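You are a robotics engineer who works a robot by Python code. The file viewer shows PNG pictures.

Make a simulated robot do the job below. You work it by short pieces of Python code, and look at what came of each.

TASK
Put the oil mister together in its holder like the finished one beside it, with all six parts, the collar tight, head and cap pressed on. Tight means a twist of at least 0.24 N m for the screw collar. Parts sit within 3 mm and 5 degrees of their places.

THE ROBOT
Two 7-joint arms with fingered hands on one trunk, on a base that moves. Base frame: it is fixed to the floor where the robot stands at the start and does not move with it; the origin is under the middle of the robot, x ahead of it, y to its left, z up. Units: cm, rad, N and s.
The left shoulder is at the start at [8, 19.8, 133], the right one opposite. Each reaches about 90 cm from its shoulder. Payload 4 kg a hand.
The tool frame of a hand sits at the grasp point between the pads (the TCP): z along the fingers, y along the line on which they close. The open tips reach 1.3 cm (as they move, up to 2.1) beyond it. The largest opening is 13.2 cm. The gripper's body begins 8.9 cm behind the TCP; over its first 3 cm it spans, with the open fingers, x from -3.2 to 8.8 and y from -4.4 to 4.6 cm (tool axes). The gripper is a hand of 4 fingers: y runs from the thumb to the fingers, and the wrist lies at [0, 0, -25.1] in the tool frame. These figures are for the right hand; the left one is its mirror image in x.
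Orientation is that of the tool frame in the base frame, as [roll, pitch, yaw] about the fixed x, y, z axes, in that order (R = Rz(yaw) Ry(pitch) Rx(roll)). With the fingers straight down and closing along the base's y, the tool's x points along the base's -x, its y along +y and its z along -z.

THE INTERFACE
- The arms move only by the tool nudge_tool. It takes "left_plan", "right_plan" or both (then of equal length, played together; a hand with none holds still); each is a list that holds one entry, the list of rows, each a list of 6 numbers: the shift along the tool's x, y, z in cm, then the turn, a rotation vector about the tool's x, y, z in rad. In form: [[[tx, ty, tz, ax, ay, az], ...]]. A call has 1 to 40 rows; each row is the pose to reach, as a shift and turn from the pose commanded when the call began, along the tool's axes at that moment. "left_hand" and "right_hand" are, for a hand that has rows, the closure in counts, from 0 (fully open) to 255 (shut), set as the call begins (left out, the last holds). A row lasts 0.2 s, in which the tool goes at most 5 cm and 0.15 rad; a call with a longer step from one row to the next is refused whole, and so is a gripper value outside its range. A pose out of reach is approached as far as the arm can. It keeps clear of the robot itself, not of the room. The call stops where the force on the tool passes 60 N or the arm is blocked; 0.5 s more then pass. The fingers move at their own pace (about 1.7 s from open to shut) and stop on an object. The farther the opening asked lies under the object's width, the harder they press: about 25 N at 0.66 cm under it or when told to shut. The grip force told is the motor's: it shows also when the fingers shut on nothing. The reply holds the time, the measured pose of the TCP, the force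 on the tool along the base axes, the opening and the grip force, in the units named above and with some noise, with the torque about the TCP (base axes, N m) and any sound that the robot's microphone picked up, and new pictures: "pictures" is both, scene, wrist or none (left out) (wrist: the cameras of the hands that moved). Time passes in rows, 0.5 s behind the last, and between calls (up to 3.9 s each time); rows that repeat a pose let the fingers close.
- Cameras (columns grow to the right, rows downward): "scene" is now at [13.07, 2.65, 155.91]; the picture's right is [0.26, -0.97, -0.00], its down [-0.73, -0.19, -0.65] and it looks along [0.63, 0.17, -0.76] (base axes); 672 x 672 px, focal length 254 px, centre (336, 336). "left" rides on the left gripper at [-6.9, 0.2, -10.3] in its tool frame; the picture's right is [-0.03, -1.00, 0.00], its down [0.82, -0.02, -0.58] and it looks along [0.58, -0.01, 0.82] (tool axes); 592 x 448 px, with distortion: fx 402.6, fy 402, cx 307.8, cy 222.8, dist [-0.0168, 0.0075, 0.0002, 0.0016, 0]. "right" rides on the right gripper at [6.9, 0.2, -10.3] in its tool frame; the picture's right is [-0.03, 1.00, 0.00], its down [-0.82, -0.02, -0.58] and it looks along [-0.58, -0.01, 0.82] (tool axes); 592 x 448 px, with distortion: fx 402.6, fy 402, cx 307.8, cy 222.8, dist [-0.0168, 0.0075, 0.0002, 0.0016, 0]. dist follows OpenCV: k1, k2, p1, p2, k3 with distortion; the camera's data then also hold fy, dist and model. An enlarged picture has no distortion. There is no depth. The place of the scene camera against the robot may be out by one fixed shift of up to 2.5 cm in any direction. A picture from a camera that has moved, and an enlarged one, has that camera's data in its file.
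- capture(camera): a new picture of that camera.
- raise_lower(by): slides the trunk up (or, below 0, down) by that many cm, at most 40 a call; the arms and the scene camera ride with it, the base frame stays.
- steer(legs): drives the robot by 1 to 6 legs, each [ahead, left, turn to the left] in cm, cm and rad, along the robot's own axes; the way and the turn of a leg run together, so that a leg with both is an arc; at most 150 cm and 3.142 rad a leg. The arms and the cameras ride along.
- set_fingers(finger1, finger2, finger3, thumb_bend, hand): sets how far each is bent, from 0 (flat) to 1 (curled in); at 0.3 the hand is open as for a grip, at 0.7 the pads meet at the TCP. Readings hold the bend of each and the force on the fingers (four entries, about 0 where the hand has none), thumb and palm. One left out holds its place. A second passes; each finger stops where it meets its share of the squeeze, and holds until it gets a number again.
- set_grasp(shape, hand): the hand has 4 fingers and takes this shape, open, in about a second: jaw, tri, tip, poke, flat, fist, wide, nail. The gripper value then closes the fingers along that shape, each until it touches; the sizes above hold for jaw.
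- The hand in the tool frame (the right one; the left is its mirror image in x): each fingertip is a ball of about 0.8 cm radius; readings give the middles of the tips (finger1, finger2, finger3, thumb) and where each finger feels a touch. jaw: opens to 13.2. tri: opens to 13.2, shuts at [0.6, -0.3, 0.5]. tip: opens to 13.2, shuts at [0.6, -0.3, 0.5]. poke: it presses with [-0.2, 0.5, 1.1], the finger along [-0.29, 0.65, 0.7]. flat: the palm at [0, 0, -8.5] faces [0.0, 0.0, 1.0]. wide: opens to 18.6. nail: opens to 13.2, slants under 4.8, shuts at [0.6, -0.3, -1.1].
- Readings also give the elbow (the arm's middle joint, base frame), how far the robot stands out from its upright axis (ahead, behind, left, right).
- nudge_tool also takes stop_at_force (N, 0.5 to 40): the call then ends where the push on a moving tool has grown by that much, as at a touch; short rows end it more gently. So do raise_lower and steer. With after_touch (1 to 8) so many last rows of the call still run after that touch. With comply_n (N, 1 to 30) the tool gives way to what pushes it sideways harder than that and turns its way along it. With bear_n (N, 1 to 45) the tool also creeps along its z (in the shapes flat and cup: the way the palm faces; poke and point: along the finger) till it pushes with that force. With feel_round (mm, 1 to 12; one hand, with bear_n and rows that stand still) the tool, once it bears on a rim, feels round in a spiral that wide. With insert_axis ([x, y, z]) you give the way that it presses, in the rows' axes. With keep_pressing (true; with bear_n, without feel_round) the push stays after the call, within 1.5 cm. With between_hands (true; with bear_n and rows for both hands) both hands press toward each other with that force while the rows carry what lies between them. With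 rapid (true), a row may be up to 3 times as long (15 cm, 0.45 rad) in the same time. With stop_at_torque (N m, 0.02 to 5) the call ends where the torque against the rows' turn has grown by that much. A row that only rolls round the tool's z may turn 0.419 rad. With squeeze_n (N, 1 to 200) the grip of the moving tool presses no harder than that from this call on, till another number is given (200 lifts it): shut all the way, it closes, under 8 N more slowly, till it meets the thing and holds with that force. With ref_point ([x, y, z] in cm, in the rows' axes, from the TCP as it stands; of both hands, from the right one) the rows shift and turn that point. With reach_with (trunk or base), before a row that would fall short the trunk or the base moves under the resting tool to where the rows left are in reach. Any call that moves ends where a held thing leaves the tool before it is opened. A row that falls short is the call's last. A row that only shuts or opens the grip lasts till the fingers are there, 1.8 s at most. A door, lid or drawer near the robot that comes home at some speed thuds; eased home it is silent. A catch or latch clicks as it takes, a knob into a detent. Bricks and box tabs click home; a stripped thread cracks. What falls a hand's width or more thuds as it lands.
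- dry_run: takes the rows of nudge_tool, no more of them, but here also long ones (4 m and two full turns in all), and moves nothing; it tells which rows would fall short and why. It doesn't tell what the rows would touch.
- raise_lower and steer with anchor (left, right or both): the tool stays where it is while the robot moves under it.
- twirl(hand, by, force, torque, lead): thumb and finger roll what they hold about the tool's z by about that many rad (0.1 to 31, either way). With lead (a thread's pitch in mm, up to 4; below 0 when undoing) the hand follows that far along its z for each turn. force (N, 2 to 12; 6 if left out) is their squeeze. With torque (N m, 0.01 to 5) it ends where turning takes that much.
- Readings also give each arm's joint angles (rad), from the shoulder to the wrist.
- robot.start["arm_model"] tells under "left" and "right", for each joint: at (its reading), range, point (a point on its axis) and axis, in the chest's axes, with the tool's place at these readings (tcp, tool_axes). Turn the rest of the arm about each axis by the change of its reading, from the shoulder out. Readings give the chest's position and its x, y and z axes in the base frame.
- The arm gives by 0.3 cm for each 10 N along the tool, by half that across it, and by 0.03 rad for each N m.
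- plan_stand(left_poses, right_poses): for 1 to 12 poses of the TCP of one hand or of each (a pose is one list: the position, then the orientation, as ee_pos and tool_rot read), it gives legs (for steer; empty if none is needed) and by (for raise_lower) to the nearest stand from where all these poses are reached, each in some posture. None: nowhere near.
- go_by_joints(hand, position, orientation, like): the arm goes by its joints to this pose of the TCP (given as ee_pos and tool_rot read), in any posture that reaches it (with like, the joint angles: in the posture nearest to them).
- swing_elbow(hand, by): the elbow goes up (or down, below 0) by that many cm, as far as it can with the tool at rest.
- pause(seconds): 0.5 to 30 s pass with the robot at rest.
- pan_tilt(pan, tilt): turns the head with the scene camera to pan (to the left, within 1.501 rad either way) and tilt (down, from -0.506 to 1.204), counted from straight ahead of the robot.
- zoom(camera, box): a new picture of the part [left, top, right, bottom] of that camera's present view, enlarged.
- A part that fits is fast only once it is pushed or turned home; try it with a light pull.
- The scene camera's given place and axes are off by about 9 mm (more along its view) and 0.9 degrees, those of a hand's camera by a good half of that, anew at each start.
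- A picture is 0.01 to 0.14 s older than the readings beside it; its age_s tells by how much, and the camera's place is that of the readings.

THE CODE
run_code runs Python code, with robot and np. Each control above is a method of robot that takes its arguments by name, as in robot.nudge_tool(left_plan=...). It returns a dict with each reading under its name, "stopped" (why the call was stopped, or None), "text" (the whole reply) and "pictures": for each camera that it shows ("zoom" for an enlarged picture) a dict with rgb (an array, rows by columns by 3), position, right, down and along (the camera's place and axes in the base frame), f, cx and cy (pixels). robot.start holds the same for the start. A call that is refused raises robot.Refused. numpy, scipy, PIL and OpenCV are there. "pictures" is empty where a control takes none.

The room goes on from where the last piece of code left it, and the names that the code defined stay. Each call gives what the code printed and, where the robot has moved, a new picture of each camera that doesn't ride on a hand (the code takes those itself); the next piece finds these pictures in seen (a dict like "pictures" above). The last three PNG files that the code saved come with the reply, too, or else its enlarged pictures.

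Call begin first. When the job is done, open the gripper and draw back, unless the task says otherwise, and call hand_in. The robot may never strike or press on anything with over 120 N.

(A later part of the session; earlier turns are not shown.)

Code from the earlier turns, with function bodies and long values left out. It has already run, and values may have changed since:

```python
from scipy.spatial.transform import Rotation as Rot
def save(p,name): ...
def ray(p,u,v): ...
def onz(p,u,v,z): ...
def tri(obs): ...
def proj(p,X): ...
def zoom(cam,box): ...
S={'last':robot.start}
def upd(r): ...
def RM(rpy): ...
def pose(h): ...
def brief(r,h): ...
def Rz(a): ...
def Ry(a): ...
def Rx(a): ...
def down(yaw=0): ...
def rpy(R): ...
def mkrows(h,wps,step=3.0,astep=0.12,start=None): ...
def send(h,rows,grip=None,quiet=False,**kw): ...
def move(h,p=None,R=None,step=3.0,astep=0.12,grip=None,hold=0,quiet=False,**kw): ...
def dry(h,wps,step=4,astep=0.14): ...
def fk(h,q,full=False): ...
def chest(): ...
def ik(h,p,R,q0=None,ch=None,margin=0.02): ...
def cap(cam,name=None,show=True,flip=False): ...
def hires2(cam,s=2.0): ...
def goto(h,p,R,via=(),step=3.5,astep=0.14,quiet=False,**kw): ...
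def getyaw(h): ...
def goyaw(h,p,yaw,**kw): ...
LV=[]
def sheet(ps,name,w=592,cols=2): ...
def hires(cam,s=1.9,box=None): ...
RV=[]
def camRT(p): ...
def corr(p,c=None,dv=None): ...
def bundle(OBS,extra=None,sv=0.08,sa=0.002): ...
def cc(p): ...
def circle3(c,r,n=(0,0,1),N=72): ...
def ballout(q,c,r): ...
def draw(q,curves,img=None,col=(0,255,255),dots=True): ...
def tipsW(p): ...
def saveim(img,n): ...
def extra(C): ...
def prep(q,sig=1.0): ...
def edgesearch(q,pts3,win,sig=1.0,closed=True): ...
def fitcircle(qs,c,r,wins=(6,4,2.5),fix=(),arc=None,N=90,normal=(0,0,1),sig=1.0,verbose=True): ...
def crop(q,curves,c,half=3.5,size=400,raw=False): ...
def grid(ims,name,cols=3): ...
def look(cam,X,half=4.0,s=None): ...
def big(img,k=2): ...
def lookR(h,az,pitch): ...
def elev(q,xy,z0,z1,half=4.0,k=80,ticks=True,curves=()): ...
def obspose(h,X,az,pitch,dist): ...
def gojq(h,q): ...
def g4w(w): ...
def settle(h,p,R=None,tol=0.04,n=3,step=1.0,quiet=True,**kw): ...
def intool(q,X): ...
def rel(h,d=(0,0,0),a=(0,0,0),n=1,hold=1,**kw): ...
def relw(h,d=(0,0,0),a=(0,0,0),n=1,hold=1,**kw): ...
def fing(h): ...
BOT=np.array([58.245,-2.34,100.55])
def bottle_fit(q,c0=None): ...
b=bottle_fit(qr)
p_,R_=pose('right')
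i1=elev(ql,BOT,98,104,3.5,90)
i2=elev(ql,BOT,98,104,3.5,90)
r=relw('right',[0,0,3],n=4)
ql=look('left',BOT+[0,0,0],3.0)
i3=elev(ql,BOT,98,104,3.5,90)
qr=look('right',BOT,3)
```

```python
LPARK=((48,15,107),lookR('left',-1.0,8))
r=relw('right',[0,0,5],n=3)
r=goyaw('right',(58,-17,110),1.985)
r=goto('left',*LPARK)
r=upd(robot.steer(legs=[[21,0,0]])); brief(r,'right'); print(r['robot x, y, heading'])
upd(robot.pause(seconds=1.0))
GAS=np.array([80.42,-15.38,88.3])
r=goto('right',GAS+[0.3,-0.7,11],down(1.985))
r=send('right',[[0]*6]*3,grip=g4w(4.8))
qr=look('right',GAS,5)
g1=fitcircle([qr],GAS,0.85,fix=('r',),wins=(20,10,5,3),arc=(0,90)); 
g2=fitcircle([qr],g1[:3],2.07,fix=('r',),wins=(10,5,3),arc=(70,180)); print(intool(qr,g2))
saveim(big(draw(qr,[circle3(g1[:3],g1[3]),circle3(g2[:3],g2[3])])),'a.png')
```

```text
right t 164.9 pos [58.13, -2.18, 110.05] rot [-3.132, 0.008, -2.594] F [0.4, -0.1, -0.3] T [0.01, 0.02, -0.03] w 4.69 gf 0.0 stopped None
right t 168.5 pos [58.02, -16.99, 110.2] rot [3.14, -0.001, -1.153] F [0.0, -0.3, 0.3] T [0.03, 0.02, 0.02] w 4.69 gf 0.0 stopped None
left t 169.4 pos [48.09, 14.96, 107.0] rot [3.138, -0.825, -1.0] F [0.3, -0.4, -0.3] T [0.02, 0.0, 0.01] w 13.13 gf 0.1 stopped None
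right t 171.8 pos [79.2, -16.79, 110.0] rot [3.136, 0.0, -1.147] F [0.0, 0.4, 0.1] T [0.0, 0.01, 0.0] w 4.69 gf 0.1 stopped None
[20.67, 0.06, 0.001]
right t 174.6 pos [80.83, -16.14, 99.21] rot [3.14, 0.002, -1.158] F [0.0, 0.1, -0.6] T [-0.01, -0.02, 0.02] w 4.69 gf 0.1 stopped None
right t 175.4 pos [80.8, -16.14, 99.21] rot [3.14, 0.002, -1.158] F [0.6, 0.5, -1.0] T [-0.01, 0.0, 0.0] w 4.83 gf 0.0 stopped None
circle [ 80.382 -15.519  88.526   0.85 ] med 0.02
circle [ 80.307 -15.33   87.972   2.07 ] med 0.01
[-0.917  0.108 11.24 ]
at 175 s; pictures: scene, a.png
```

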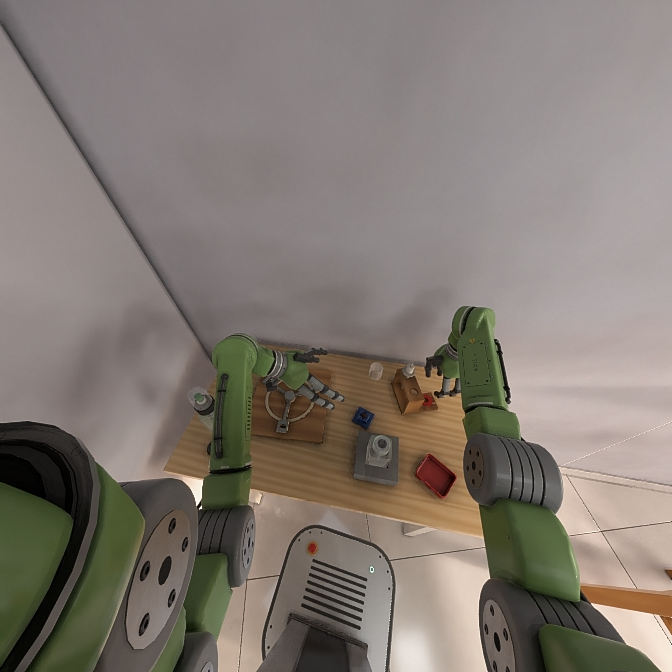

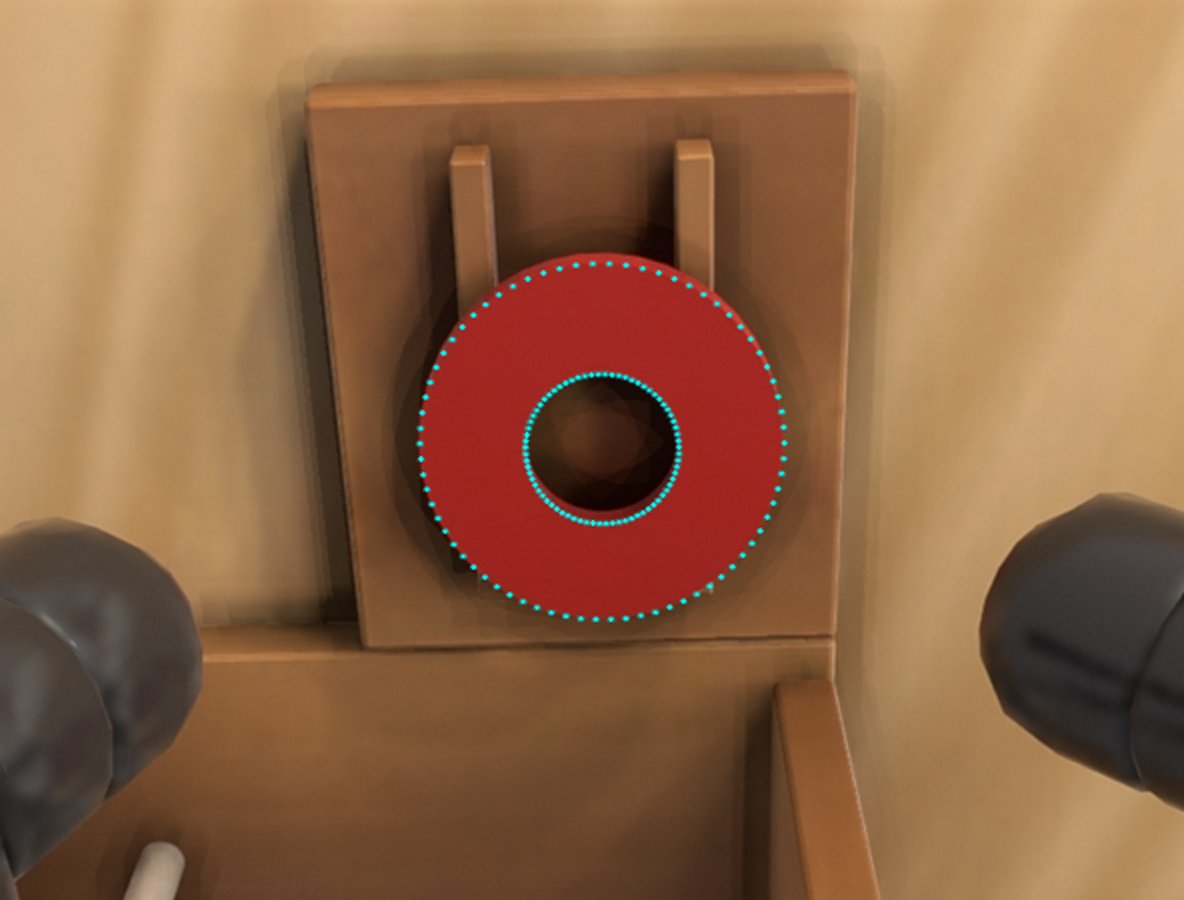

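```python
qa=qr
GAS=np.array([80.35,-15.43,88.3])
r=goto('right',GAS+[0.12,-0.28,4],down(1.985),via=[(GAS+[0.12,-0.28,9.5],None)],step=1.0,stop_at_force=4)
upd(robot.pause(seconds=0.5))
qr=look('right',GAS,4)
g2=fitcircle([qr],GAS,2.04,fix=('r',),wins=(20,10,5,3),arc=(70,180)); print(intool(qr,g2))
g1=fitcircle([qr],g2[:3],0.858,fix=('r',),wins=(10,5,3),arc=(0,90)); 
fitcircle([qr,qa],g2[:3],2.04,wins=(10,5,3),arc=(70,180))
saveim(big(draw(qr,[circle3(g1[:3],g1[3]),circle3(g2[:3],g2[3])])),'a.png')
ql=look('left',GAS+[0,0,6],10); saveim(big(ql['rgb'][::-1,::-1]),'b.png')
```

```text
right t 178.6 pos [80.55, -15.62, 92.38] rot [3.141, -0.001, -1.159] F [0.2, -0.8, 0.1] T [0.01, 0.0, -0.03] w 4.83 gf 0.1 stopped None
circle [ 80.572 -15.234  88.136   2.04 ] med 0.01
[-0.331 -0.192  4.253]
circle [ 80.565 -15.222  88.078   0.858] med 0.01
circle [ 80.603 -15.319  88.324   2.012] med 0.03
at 179 s; pictures: scene, a.png, b.png
```

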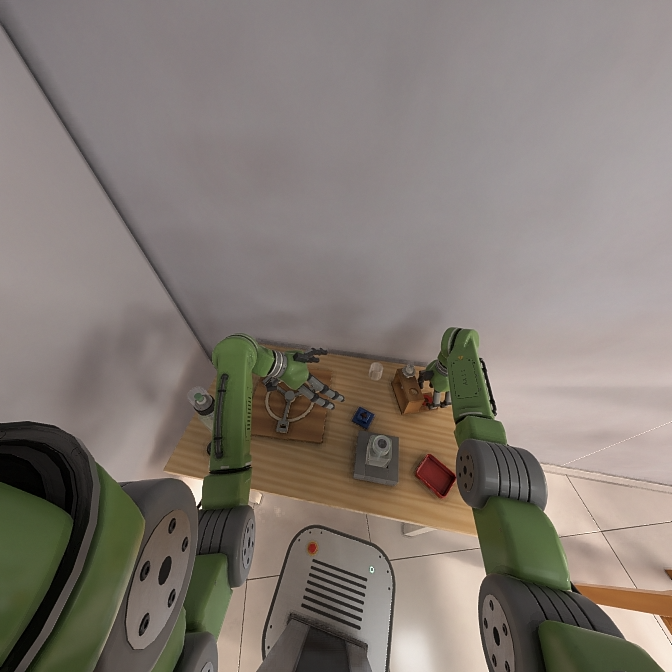

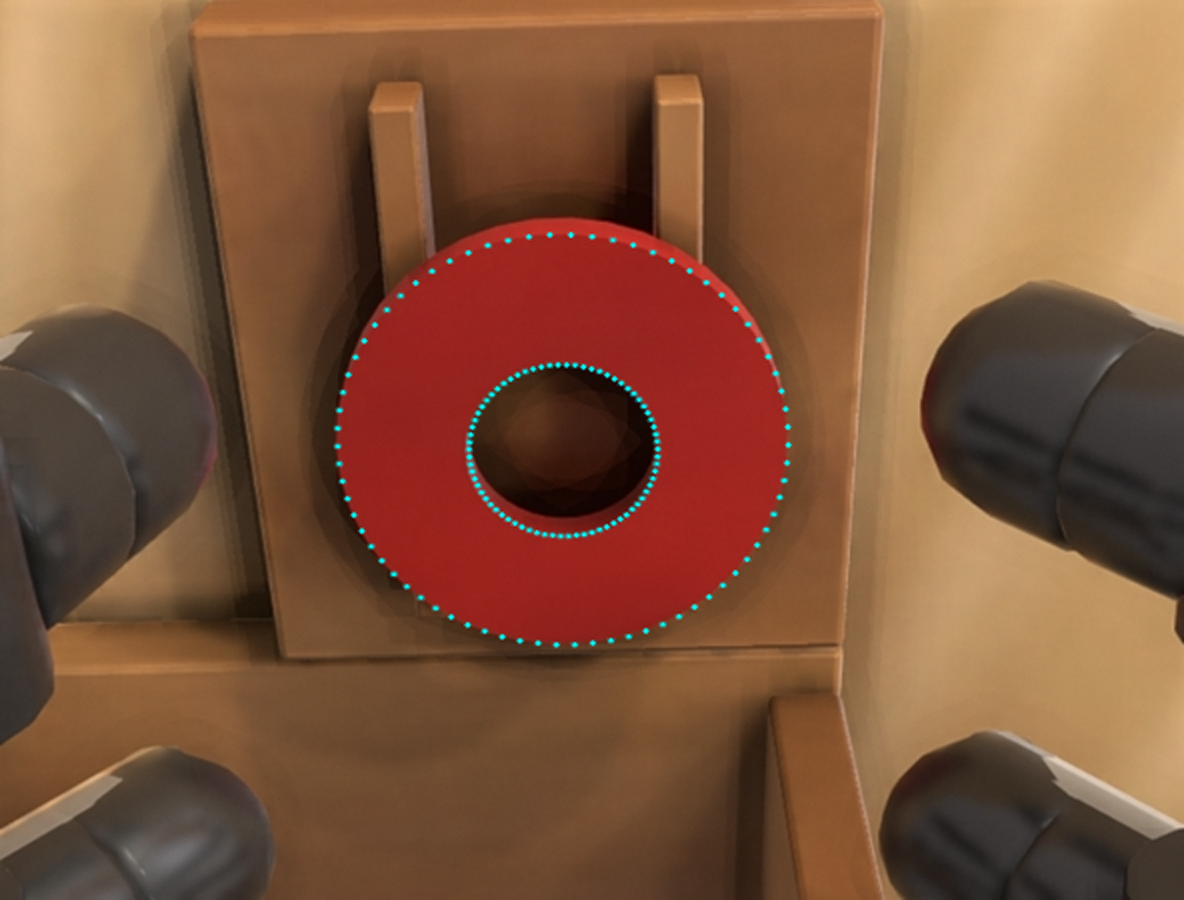

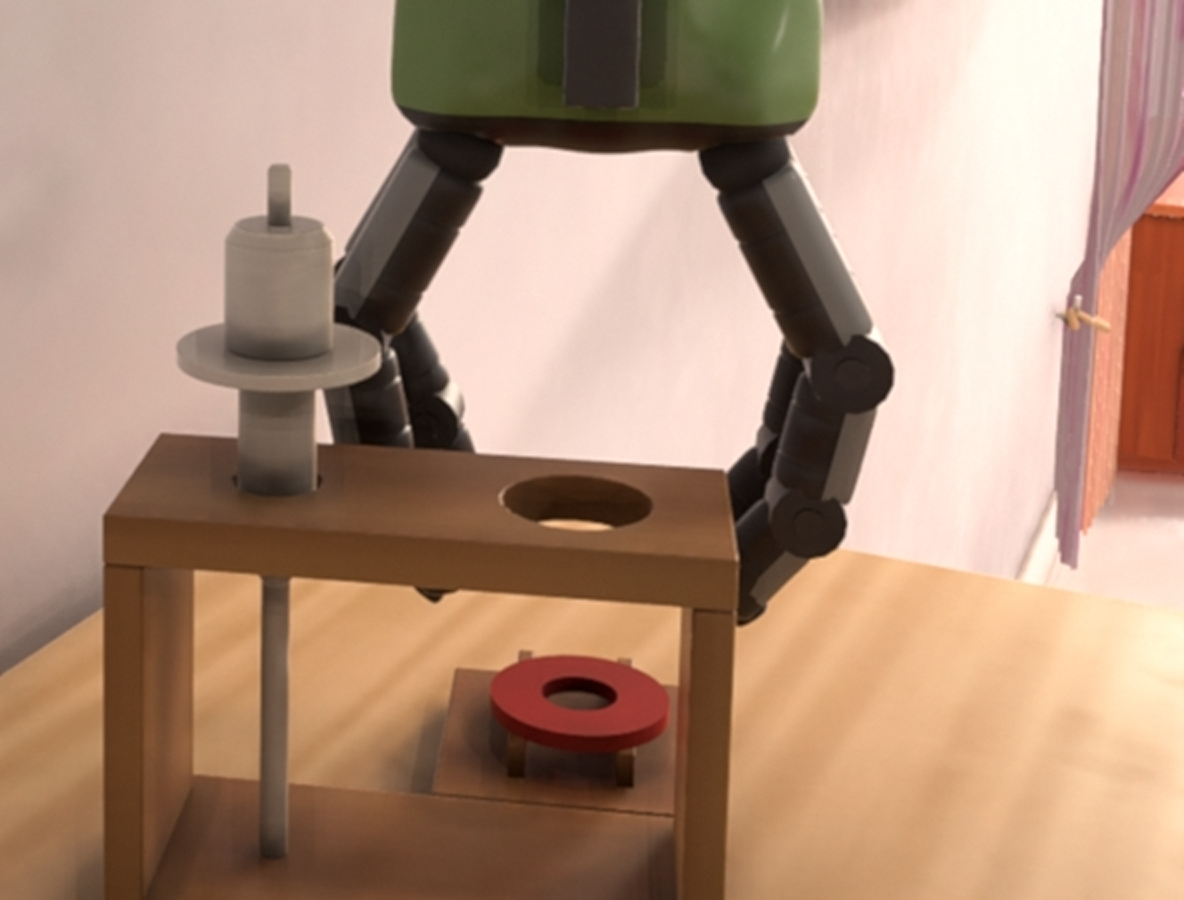

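```python
ql=look('left',GAS,3)
gl=fitcircle([ql],[80.58,-15.27,88.2],2.02,fix=('r',),wins=(25,12,5,3),arc=(90,180))
gb=fitcircle([qr,ql],[80.58,-15.27,88.2],2.02,wins=(20,10,5,3),arc=(90,180)); print(intool(qr,gb))
i1=elev(ql,gb,86,91,3.5,120)
saveim(i1,'a.png'); saveim(big(draw(ql,[circle3(gb[:3],gb[3]),circle3(gb[:3]-[0,0,0.38],gb[3])])),'b.png')
```

```text
circle [ 80.225 -15.077  88.633   2.02 ] med 0.01
circle [ 80.626 -15.383  88.447   2.   ] med 0.02
[-0.173 -0.181  3.942]
elev: right dir [-0.909 -0.418] cam [ 62.022  25.093 109.518] k 120 centre px 420.0 top z 91
at 179 s; pictures: a.png, b.png
```

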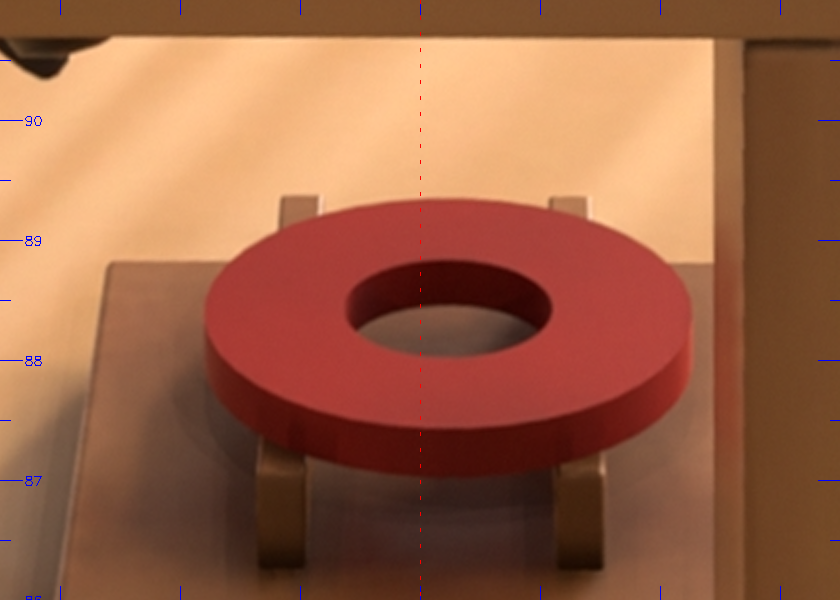

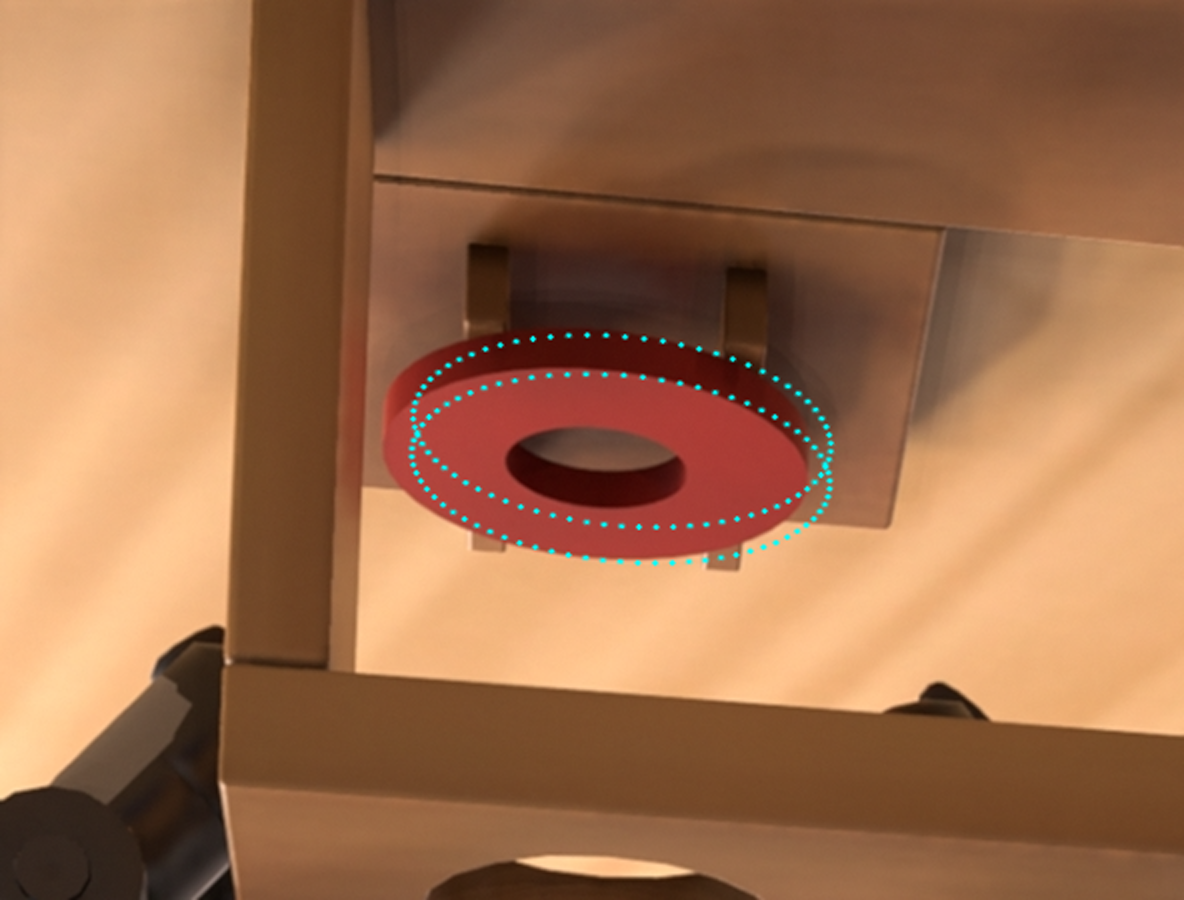

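```python
r=send('right',[[0]*6]*3,grip=g4w(5.5))
r=rel('right',(1.52,-0.22,1.5),n=3,stop_at_force=3)
r=rel('right',(0,0,2.1),n=5,stop_at_force=3)
def gfit(c0,q=None):
    q=look('right',c0,4.2) if q is None else q
    g=fitcircle([q],c0,2.025,fix=('r',),wins=(25,12,5,3),arc=(70,180)); print('in tool',intool(q,g)); return g,q
GAS=np.array([80.58,-15.27,88.22])
g2,qr=gfit(GAS); fing('right')
saveim(big(draw(qr,[circle3(g2[:3],g2[3])]+[ballout(qr,c,0.8) for c in tipsW(qr)])),'a.png')
ql=look('left',GAS,4); saveim(elev(ql,GAS,85,91,5,100),'b.png')
```

```text
right t 180.1 pos [80.53, -15.61, 92.38] rot [3.14, 0.003, -1.158] F [-0.3, 0.2, -0.7] T [0.02, -0.02, 0.0] w 5.49 gf 0.0 stopped None
right t 181.5 pos [81.27, -16.99, 90.82] rot [3.14, 0.003, -1.158] F [1.8, 0.5, -0.4] T [-0.01, 0.02, -0.03] w 5.49 gf 0.0 stopped None
right t 182.9 pos [81.31, -16.84, 88.75] rot [3.14, 0.003, -1.158] F [0.6, -0.3, -0.3] T [0.02, -0.03, 0.03] w 5.49 gf 0.2 stopped None
circle [ 80.539 -15.562  88.214   2.025] med 0.02
in tool [-1.478  0.193  0.54 ]
   tips [[1.78, 3.43, 0.5], [-1.83, 3.58, 0.54], [-1.78, -3.55, 0.52], [1.76, -3.42, 0.48]] ff [0.0, 0.0, 0.0, 0.0, 0.0, 0.1]
elev: right dir [-0.909 -0.417] cam [ 62.043  25.083 109.518] k 100 centre px 500 top z 91
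at 183 s; pictures: scene, a.png, b.png
```

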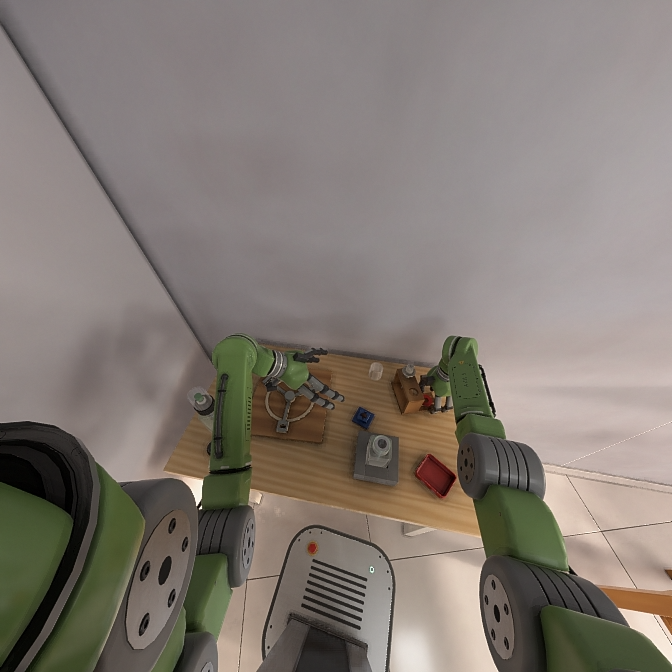

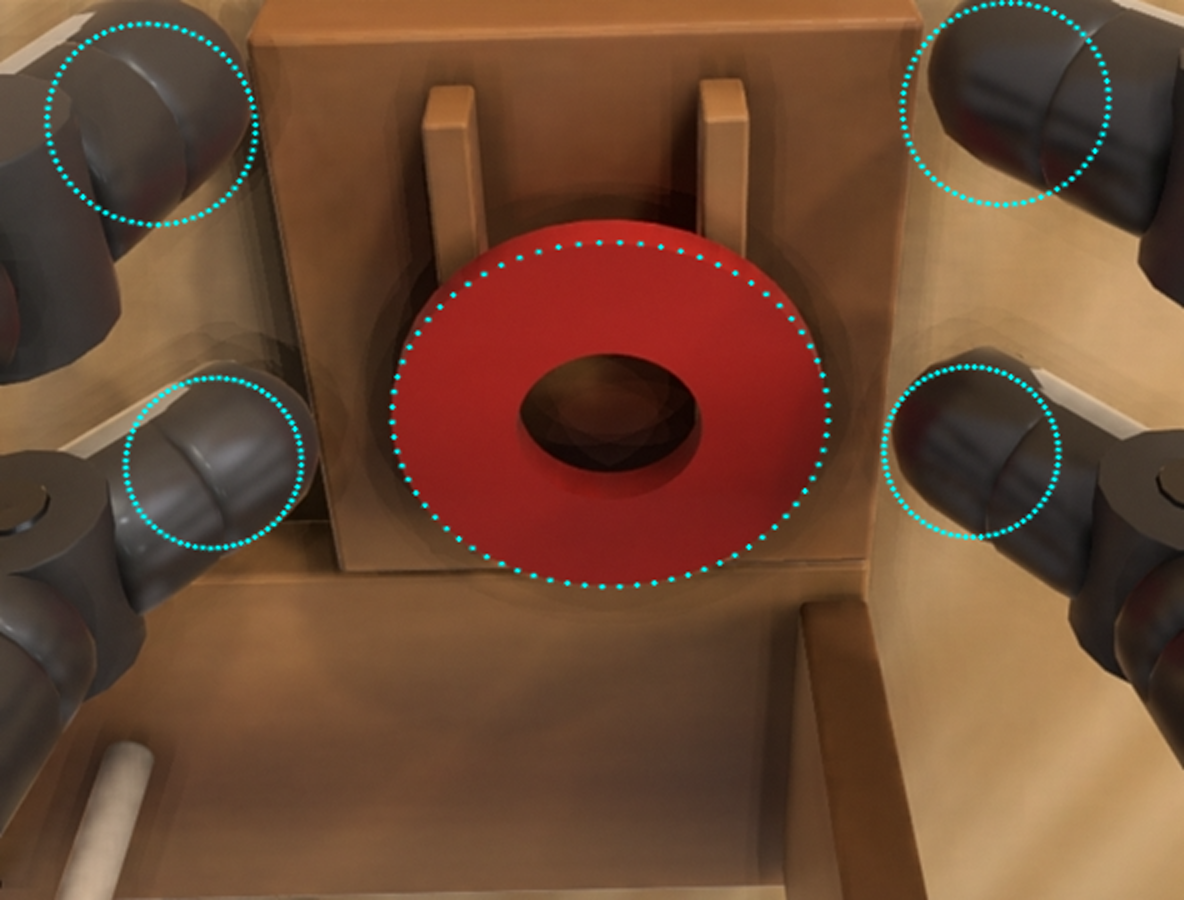

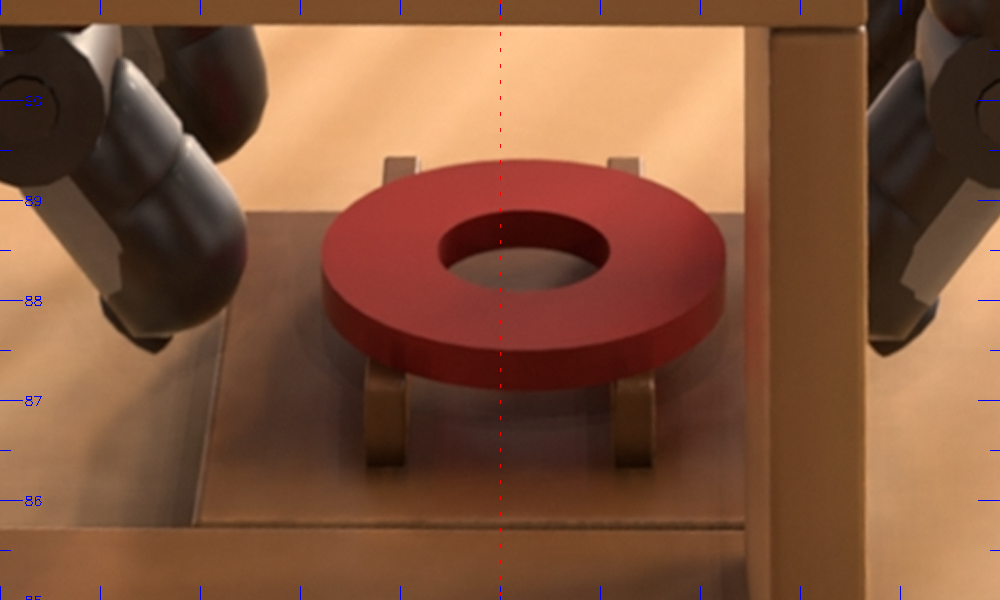

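```python
r=rel('right',(0.27,0.03,0.27),n=1,stop_at_force=3)
g2,qr=gfit(GAS); fing('right')
saveim(big(draw(qr,[circle3(g2[:3],g2[3])]+[ballout(qr,c,0.8) for c in tipsW(qr)])),'a.png')
ql=look('left',GAS,4); saveim(elev(ql,GAS,85,91,5,100),'b.png'); print(S['last']['right_bend'])
```

```text
right t 183.5 pos [81.3, -17.21, 88.48] rot [3.14, 0.003, -1.158] F [0.5, -0.2, 0.2] T [0.01, -0.01, 0.03] w 5.49 gf 0.1 stopped None
circle [ 80.408 -15.516  88.291   2.025] med 0.01
in tool [-1.909  0.137  0.195]
   tips [[1.78, 3.43, 0.5], [-1.83, 3.58, 0.54], [-1.78, -3.55, 0.52], [1.76, -3.42, 0.48]] ff [0.0, 0.0, 0.0, 0.0, 0.1, 0.0]
elev: right dir [-0.909 -0.417] cam [ 62.043  25.083 109.518] k 100 centre px 500 top z 91
[0.54, 0.54, 0.54, 0.53]
at 184 s; pictures: scene, a.png, b.png
```

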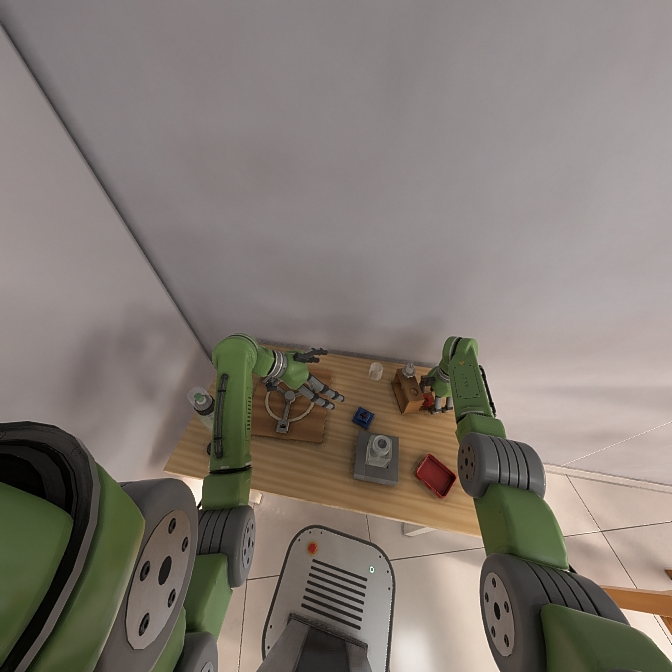

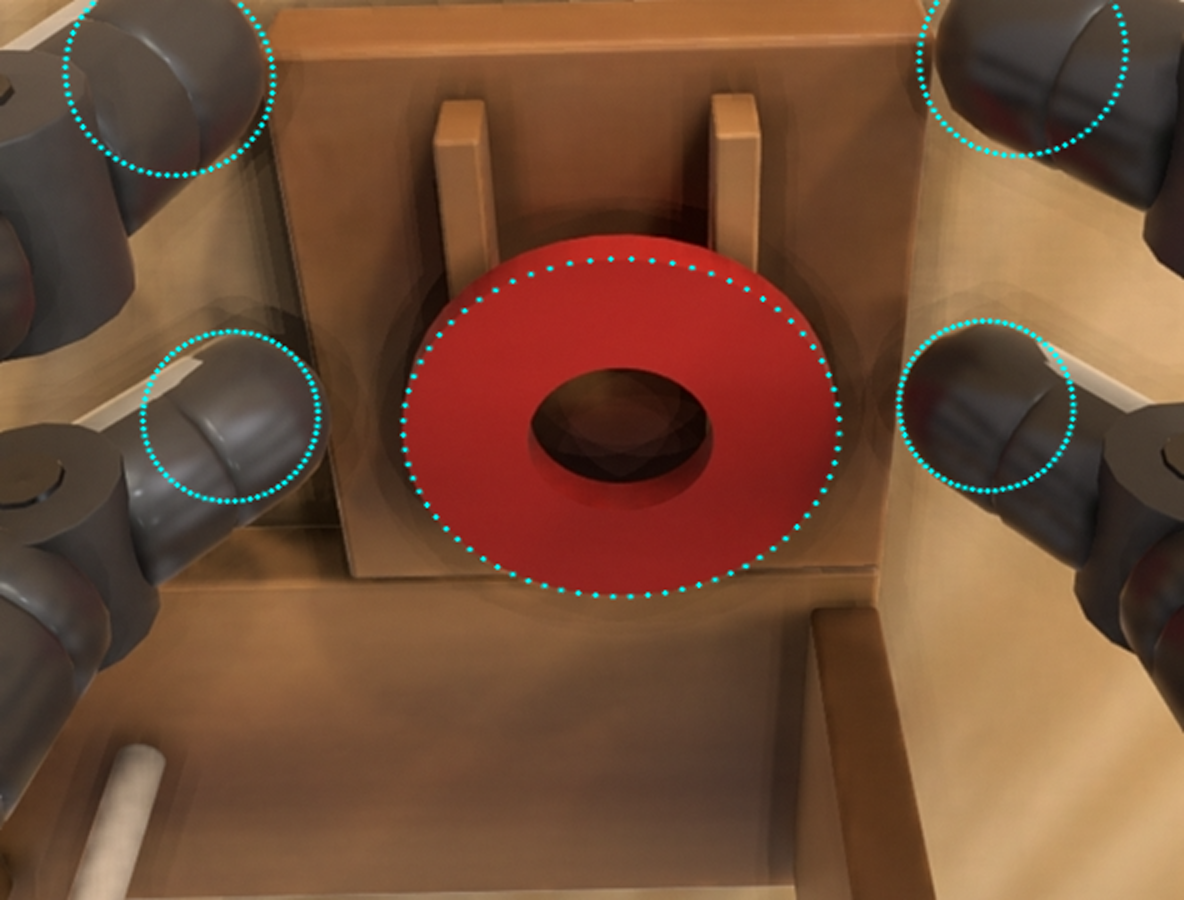

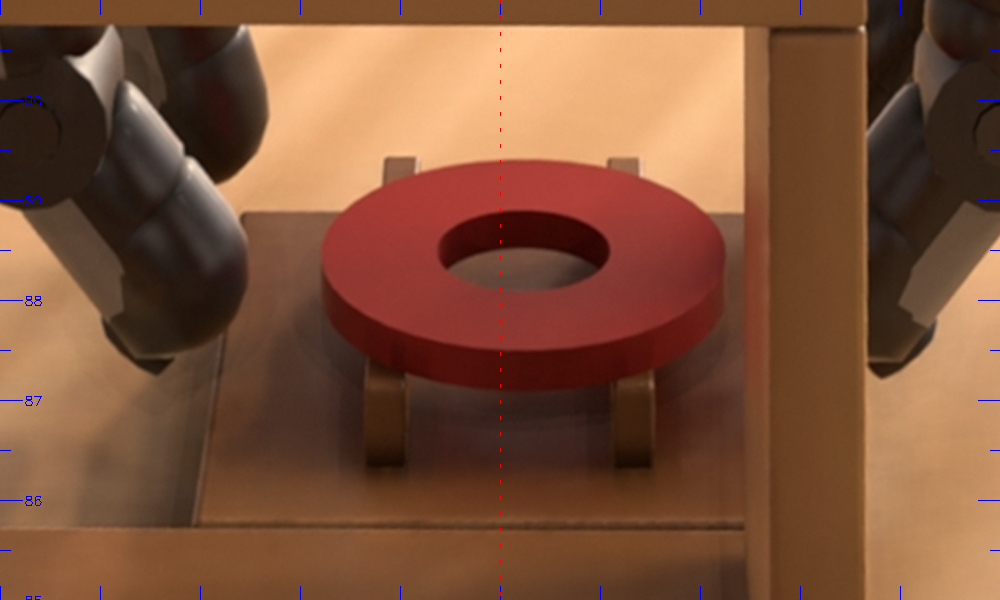

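```python
MNT={}
for h,L in (('right',RV),('left',LV)):
    ts=[];Rs=[]
    for p in L:
        Rm,t=camRT(p); ts.append(p['R'].T@(t-p['tcp'])); Rs.append(Rot.from_matrix(p['R'].T@Rm))
    MNT[h]=(np.median(ts,0),Rot.concatenate(Rs).mean().as_matrix()); print(h,MNT[h][0],np.std(ts,0))
_look=look
def look(cam,X,half=4.0):
    q=_look(cam,X,half)
    if cam!='scene':
        Rm,t=camRT(q['raw']); R=Rm@MNT[cam][1].T; q['R']=R; q['tcp']=t-R@MNT[cam][0]
    return q
g2,qr=gfit(GAS)
r=rel('right',(-0.08,0.03,-0.04),n=1,hold=3)
g2,qr=gfit(GAS)
```

```text
right [  6.922   0.143 -10.382] [0.048 0.05  0.077]
left [ -6.957   0.193 -10.463] [0.083 0.066 0.111]
circle [ 80.407 -15.514  88.29    2.025] med 0.02
in tool [-1.897  0.1    0.19 ]
right t 184.4 pos [81.25, -17.19, 88.52] rot [3.14, 0.003, -1.158] F [0.2, 1.0, 0.4] T [0.03, 0.0, -0.01] w 5.49 gf 0.1 stopped None
circle [ 80.458 -15.542  88.263   2.025] med 0.01
in tool [-1.862  0.069  0.236]
at 184 s; pictures: scene, 354_zoom.png, 357_zoom.png
```

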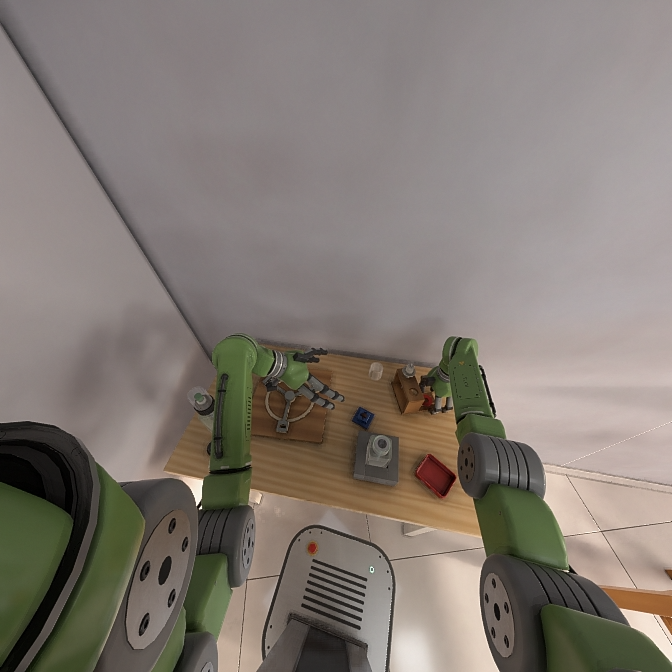

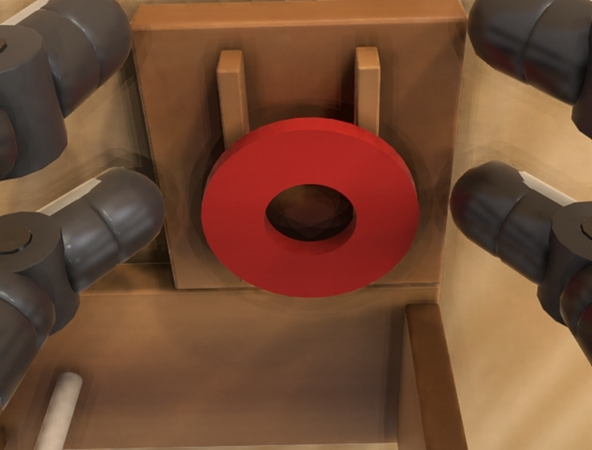

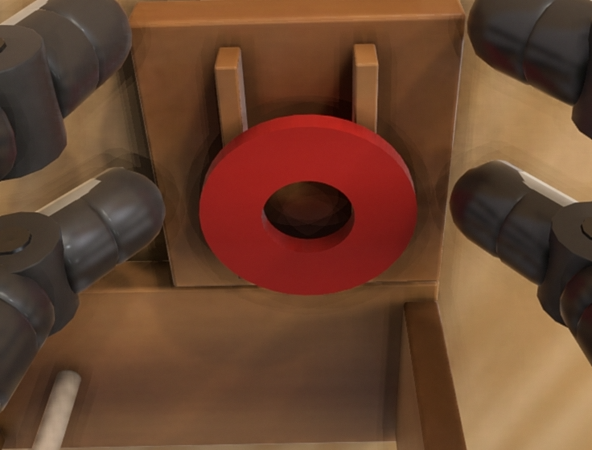

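```python
r=upd(robot.set_fingers(hand='right',finger2=0.565,finger3=0.565)); brief(r,'right'); fing('right'); print(r['right_bend'])
r=upd(robot.set_fingers(hand='right',finger2=0.62,finger3=0.62)); brief(r,'right'); fing('right'); print(r['right_bend'])
print(r['text'])
g2,qr=gfit(GAS)
saveim(big(draw(qr,[circle3(g2[:3],g2[3])])),'a.png')
ql=look('left',GAS,4); saveim(elev(ql,GAS,85,91,5,100),'b.png')
```

```text
right t 185.3 pos [81.25, -17.16, 88.42] rot [3.14, 0.003, -1.158] F [0.0, 0.0, 0.3] T [0.01, 0.03, 0.02] w 5.56 gf 0.1 stopped None
   tips [[1.78, 3.43, 0.5], [-1.8, 3.05, 0.55], [-1.75, -3.15, 0.54], [1.76, -3.42, 0.48]] ff [0.1, 0.1, 0.1, 0.1, 0.0, 0.0]
[0.54, 0.56, 0.56, 0.53]
right t 186.2 pos [81.23, -17.18, 88.45] rot [3.14, 0.003, -1.158] F [-0.2, -0.2, 1.3] T [0.0, -0.02, 0.05] w 5.56 gf 1.7 stopped None
   tips [[1.78, 3.43, 0.5], [-1.8, 2.64, 0.65], [-1.76, -2.79, 0.63], [1.76, -3.42, 0.48]] ff [0.0, 1.0, 2.0, 0.0, 0.0, 0.0]
[0.54, 0.59, 0.58, 0.53]
time: 186.2
left_ee_pos: [68.91, 15.07, 106.99]
left_tool_rot: [3.134, -0.824, -0.997]
left_force: [-0.4, 0.0, 0.1]
left_mean force: [0.02, -0.09, 0.06]
left_wrist_torque: [0.01, 0.03, -0.01]
left_width: 13.13
left_grip_force: 0.1
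left_shape: jaw
left_bend: [0.3, 0.3, 0.3, 0.28]
left_finger forces: [0.1, 0.0, 0.0, 0.0, 0.0, 0.1]
left_fingertips: [[-1.78, 7.39, 0.5], [1.83, 7.38, 0.54], [1.83, -7.41, 0.49], [-1.86, -7.45, 0.48]]
left_joint angles: [0.342, -0.613, 1.189, 1.386, 1.506, -2.072, -2.005]
left_elbow: [30.8, 20.53, 115.87]
right_ee_pos: [81.23, -17.18, 88.45]
right_tool_rot: [3.14, 0.003, -1.158]
right_force: [-0.2, -0.2, 1.3]
right_mean force: [-0.15, 0.03, 0.65]
right_wrist_torque: [0.0, -0.02, 0.05]
right_width: 5.56
right_grip_force: 1.7
right_shape: fingers
right_bend: [0.54, 0.59, 0.58, 0.53]
right_finger forces: [0.0, 1.0, 2.0, 0.0, 0.0, 0.0]
right_fingertips: [[1.78, 3.43, 0.5], [-1.8, 2.64, 0.65], [-1.76, -2.79, 0.63], [1.76, -3.42, 0.48]]
right_touch: [-, [-1.98, 1.99, 0.58], [-1.79, -2.38, 0.98], -]
right_joint angles: [-0.045, 0.377, 0.696, 0.367, 2.609, 1.731, -0.895]
right_elbow: [51.44, -18.6, 121.14]
trunk travel left (down, up): [-82.7, 1.3]
robot x, y, heading: [20.66, 0.06, 0.001]
stands out: [68.1, 27.5, 36.3, 27.5]
chest position: [20.93, 0.06, 141.8]
chest axes: [[1.0, 0.0026, -0.0019], [-0.0026, 1.0, -0.0001], [0.0019, 0.0001, 1.0]]
head pan, tilt: [0.26, 0.86]
circle [ 80.478 -15.512  88.255   2.025] med 0.03
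in tool [-1.877  0.012  0.267]
elev: right dir [-0.908 -0.418] cam [ 62.012  25.073 109.528] k 100 centre px 500 top z 91
at 186 s; pictures: scene, a.png, b.png
```

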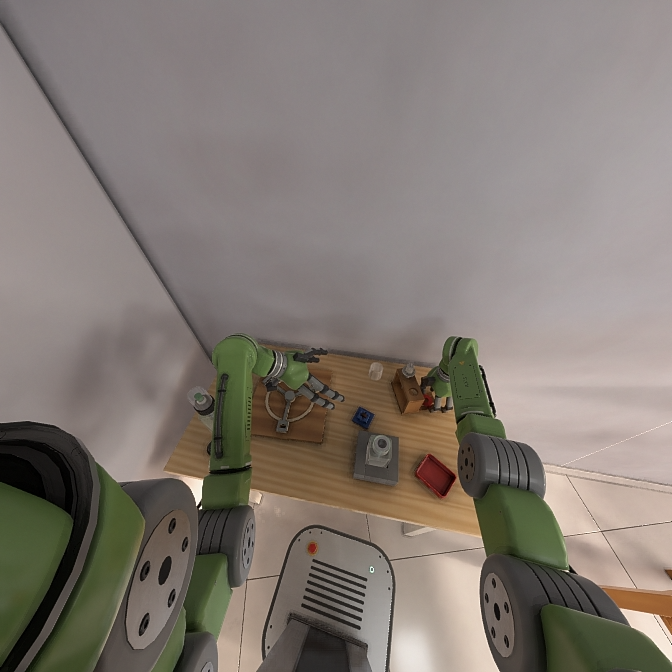

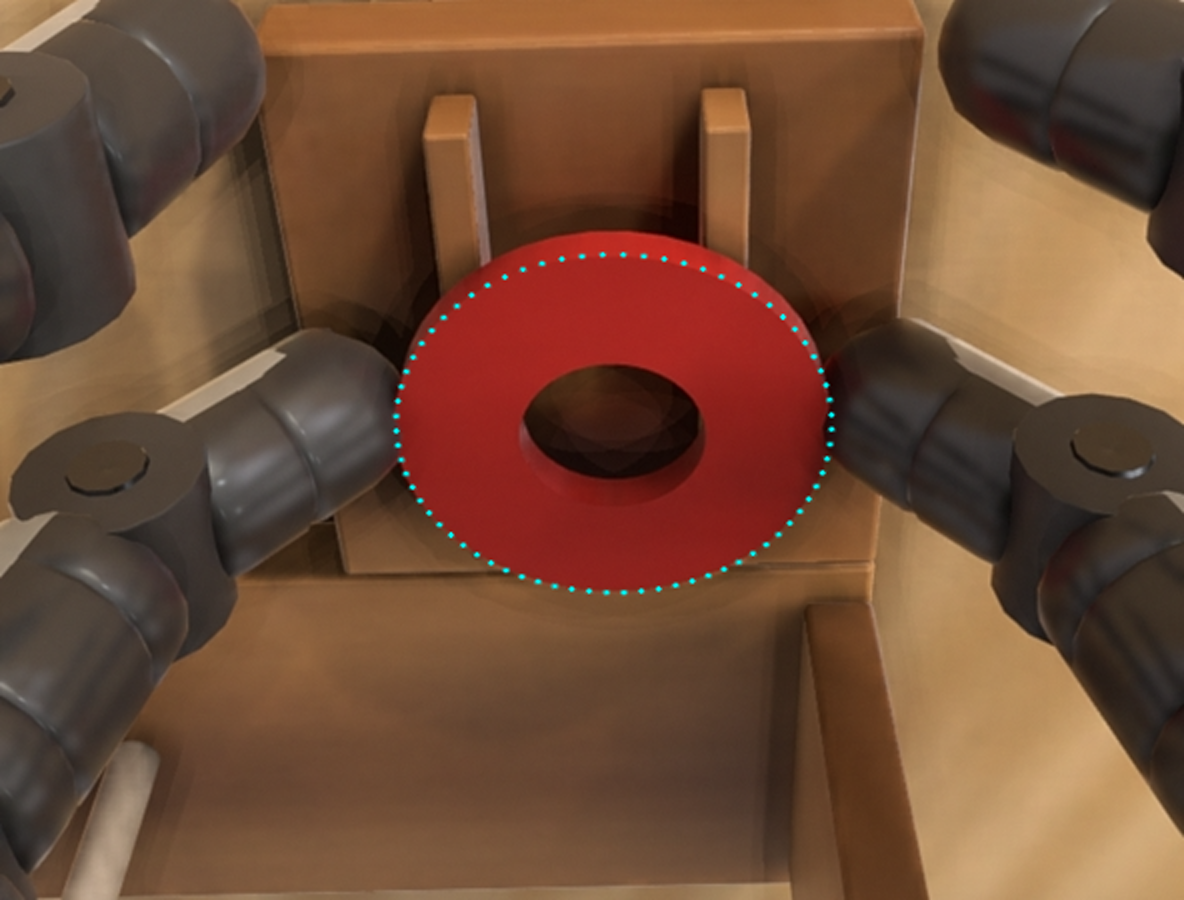

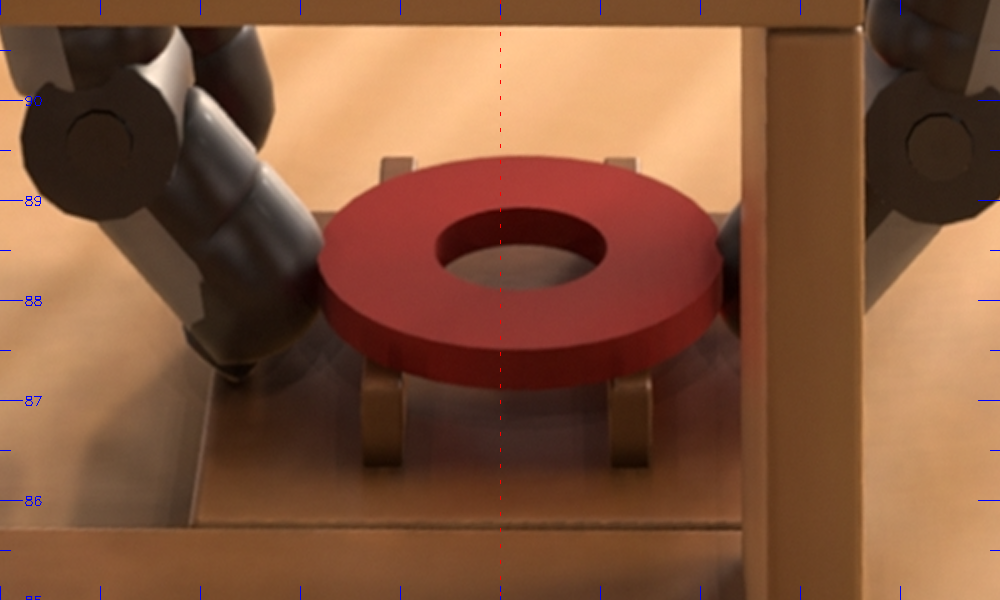

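```python
r=relw('right',[0,0,0.8],n=3); fing('right')
r=upd(robot.pause(seconds=2)); fing('right'); print(r['right_shape'])
g2,qr=gfit(GAS+[0,0,0.8])
saveim(big(draw(qr,[circle3(g2[:3],g2[3])])),'a.png')
ql=look('left',GAS,4); saveim(elev(ql,GAS,85,91,5,100),'b.png')
```

```text
right t 187.1 pos [81.33, -17.14, 89.24] rot [3.139, 0.001, -1.159] F [0.3, 0.1, -0.4] T [-0.01, 0.01, -0.02] w 5.57 gf 0.0 stopped None
   tips [[1.78, 3.43, 0.5], [-1.8, 2.64, 0.65], [-1.76, -2.79, 0.63], [1.76, -3.42, 0.48]] ff [0.1, 0.9, 0.9, 0.0, 0.1, 0.0]
   tips [[1.78, 3.43, 0.5], [-1.8, 2.64, 0.65], [-1.76, -2.79, 0.63], [1.76, -3.42, 0.48]] ff [0.0, 0.9, 0.9, 0.1, 0.0, 0.1]
fingers
circle [ 80.543 -15.5    88.966   2.025] med 0.04
in tool [-1.877 -0.012  0.308]
elev: right dir [-0.909 -0.418] cam [ 62.032  25.083 109.518] k 100 centre px 500 top z 91
at 189 s; pictures: scene, a.png, b.png
```

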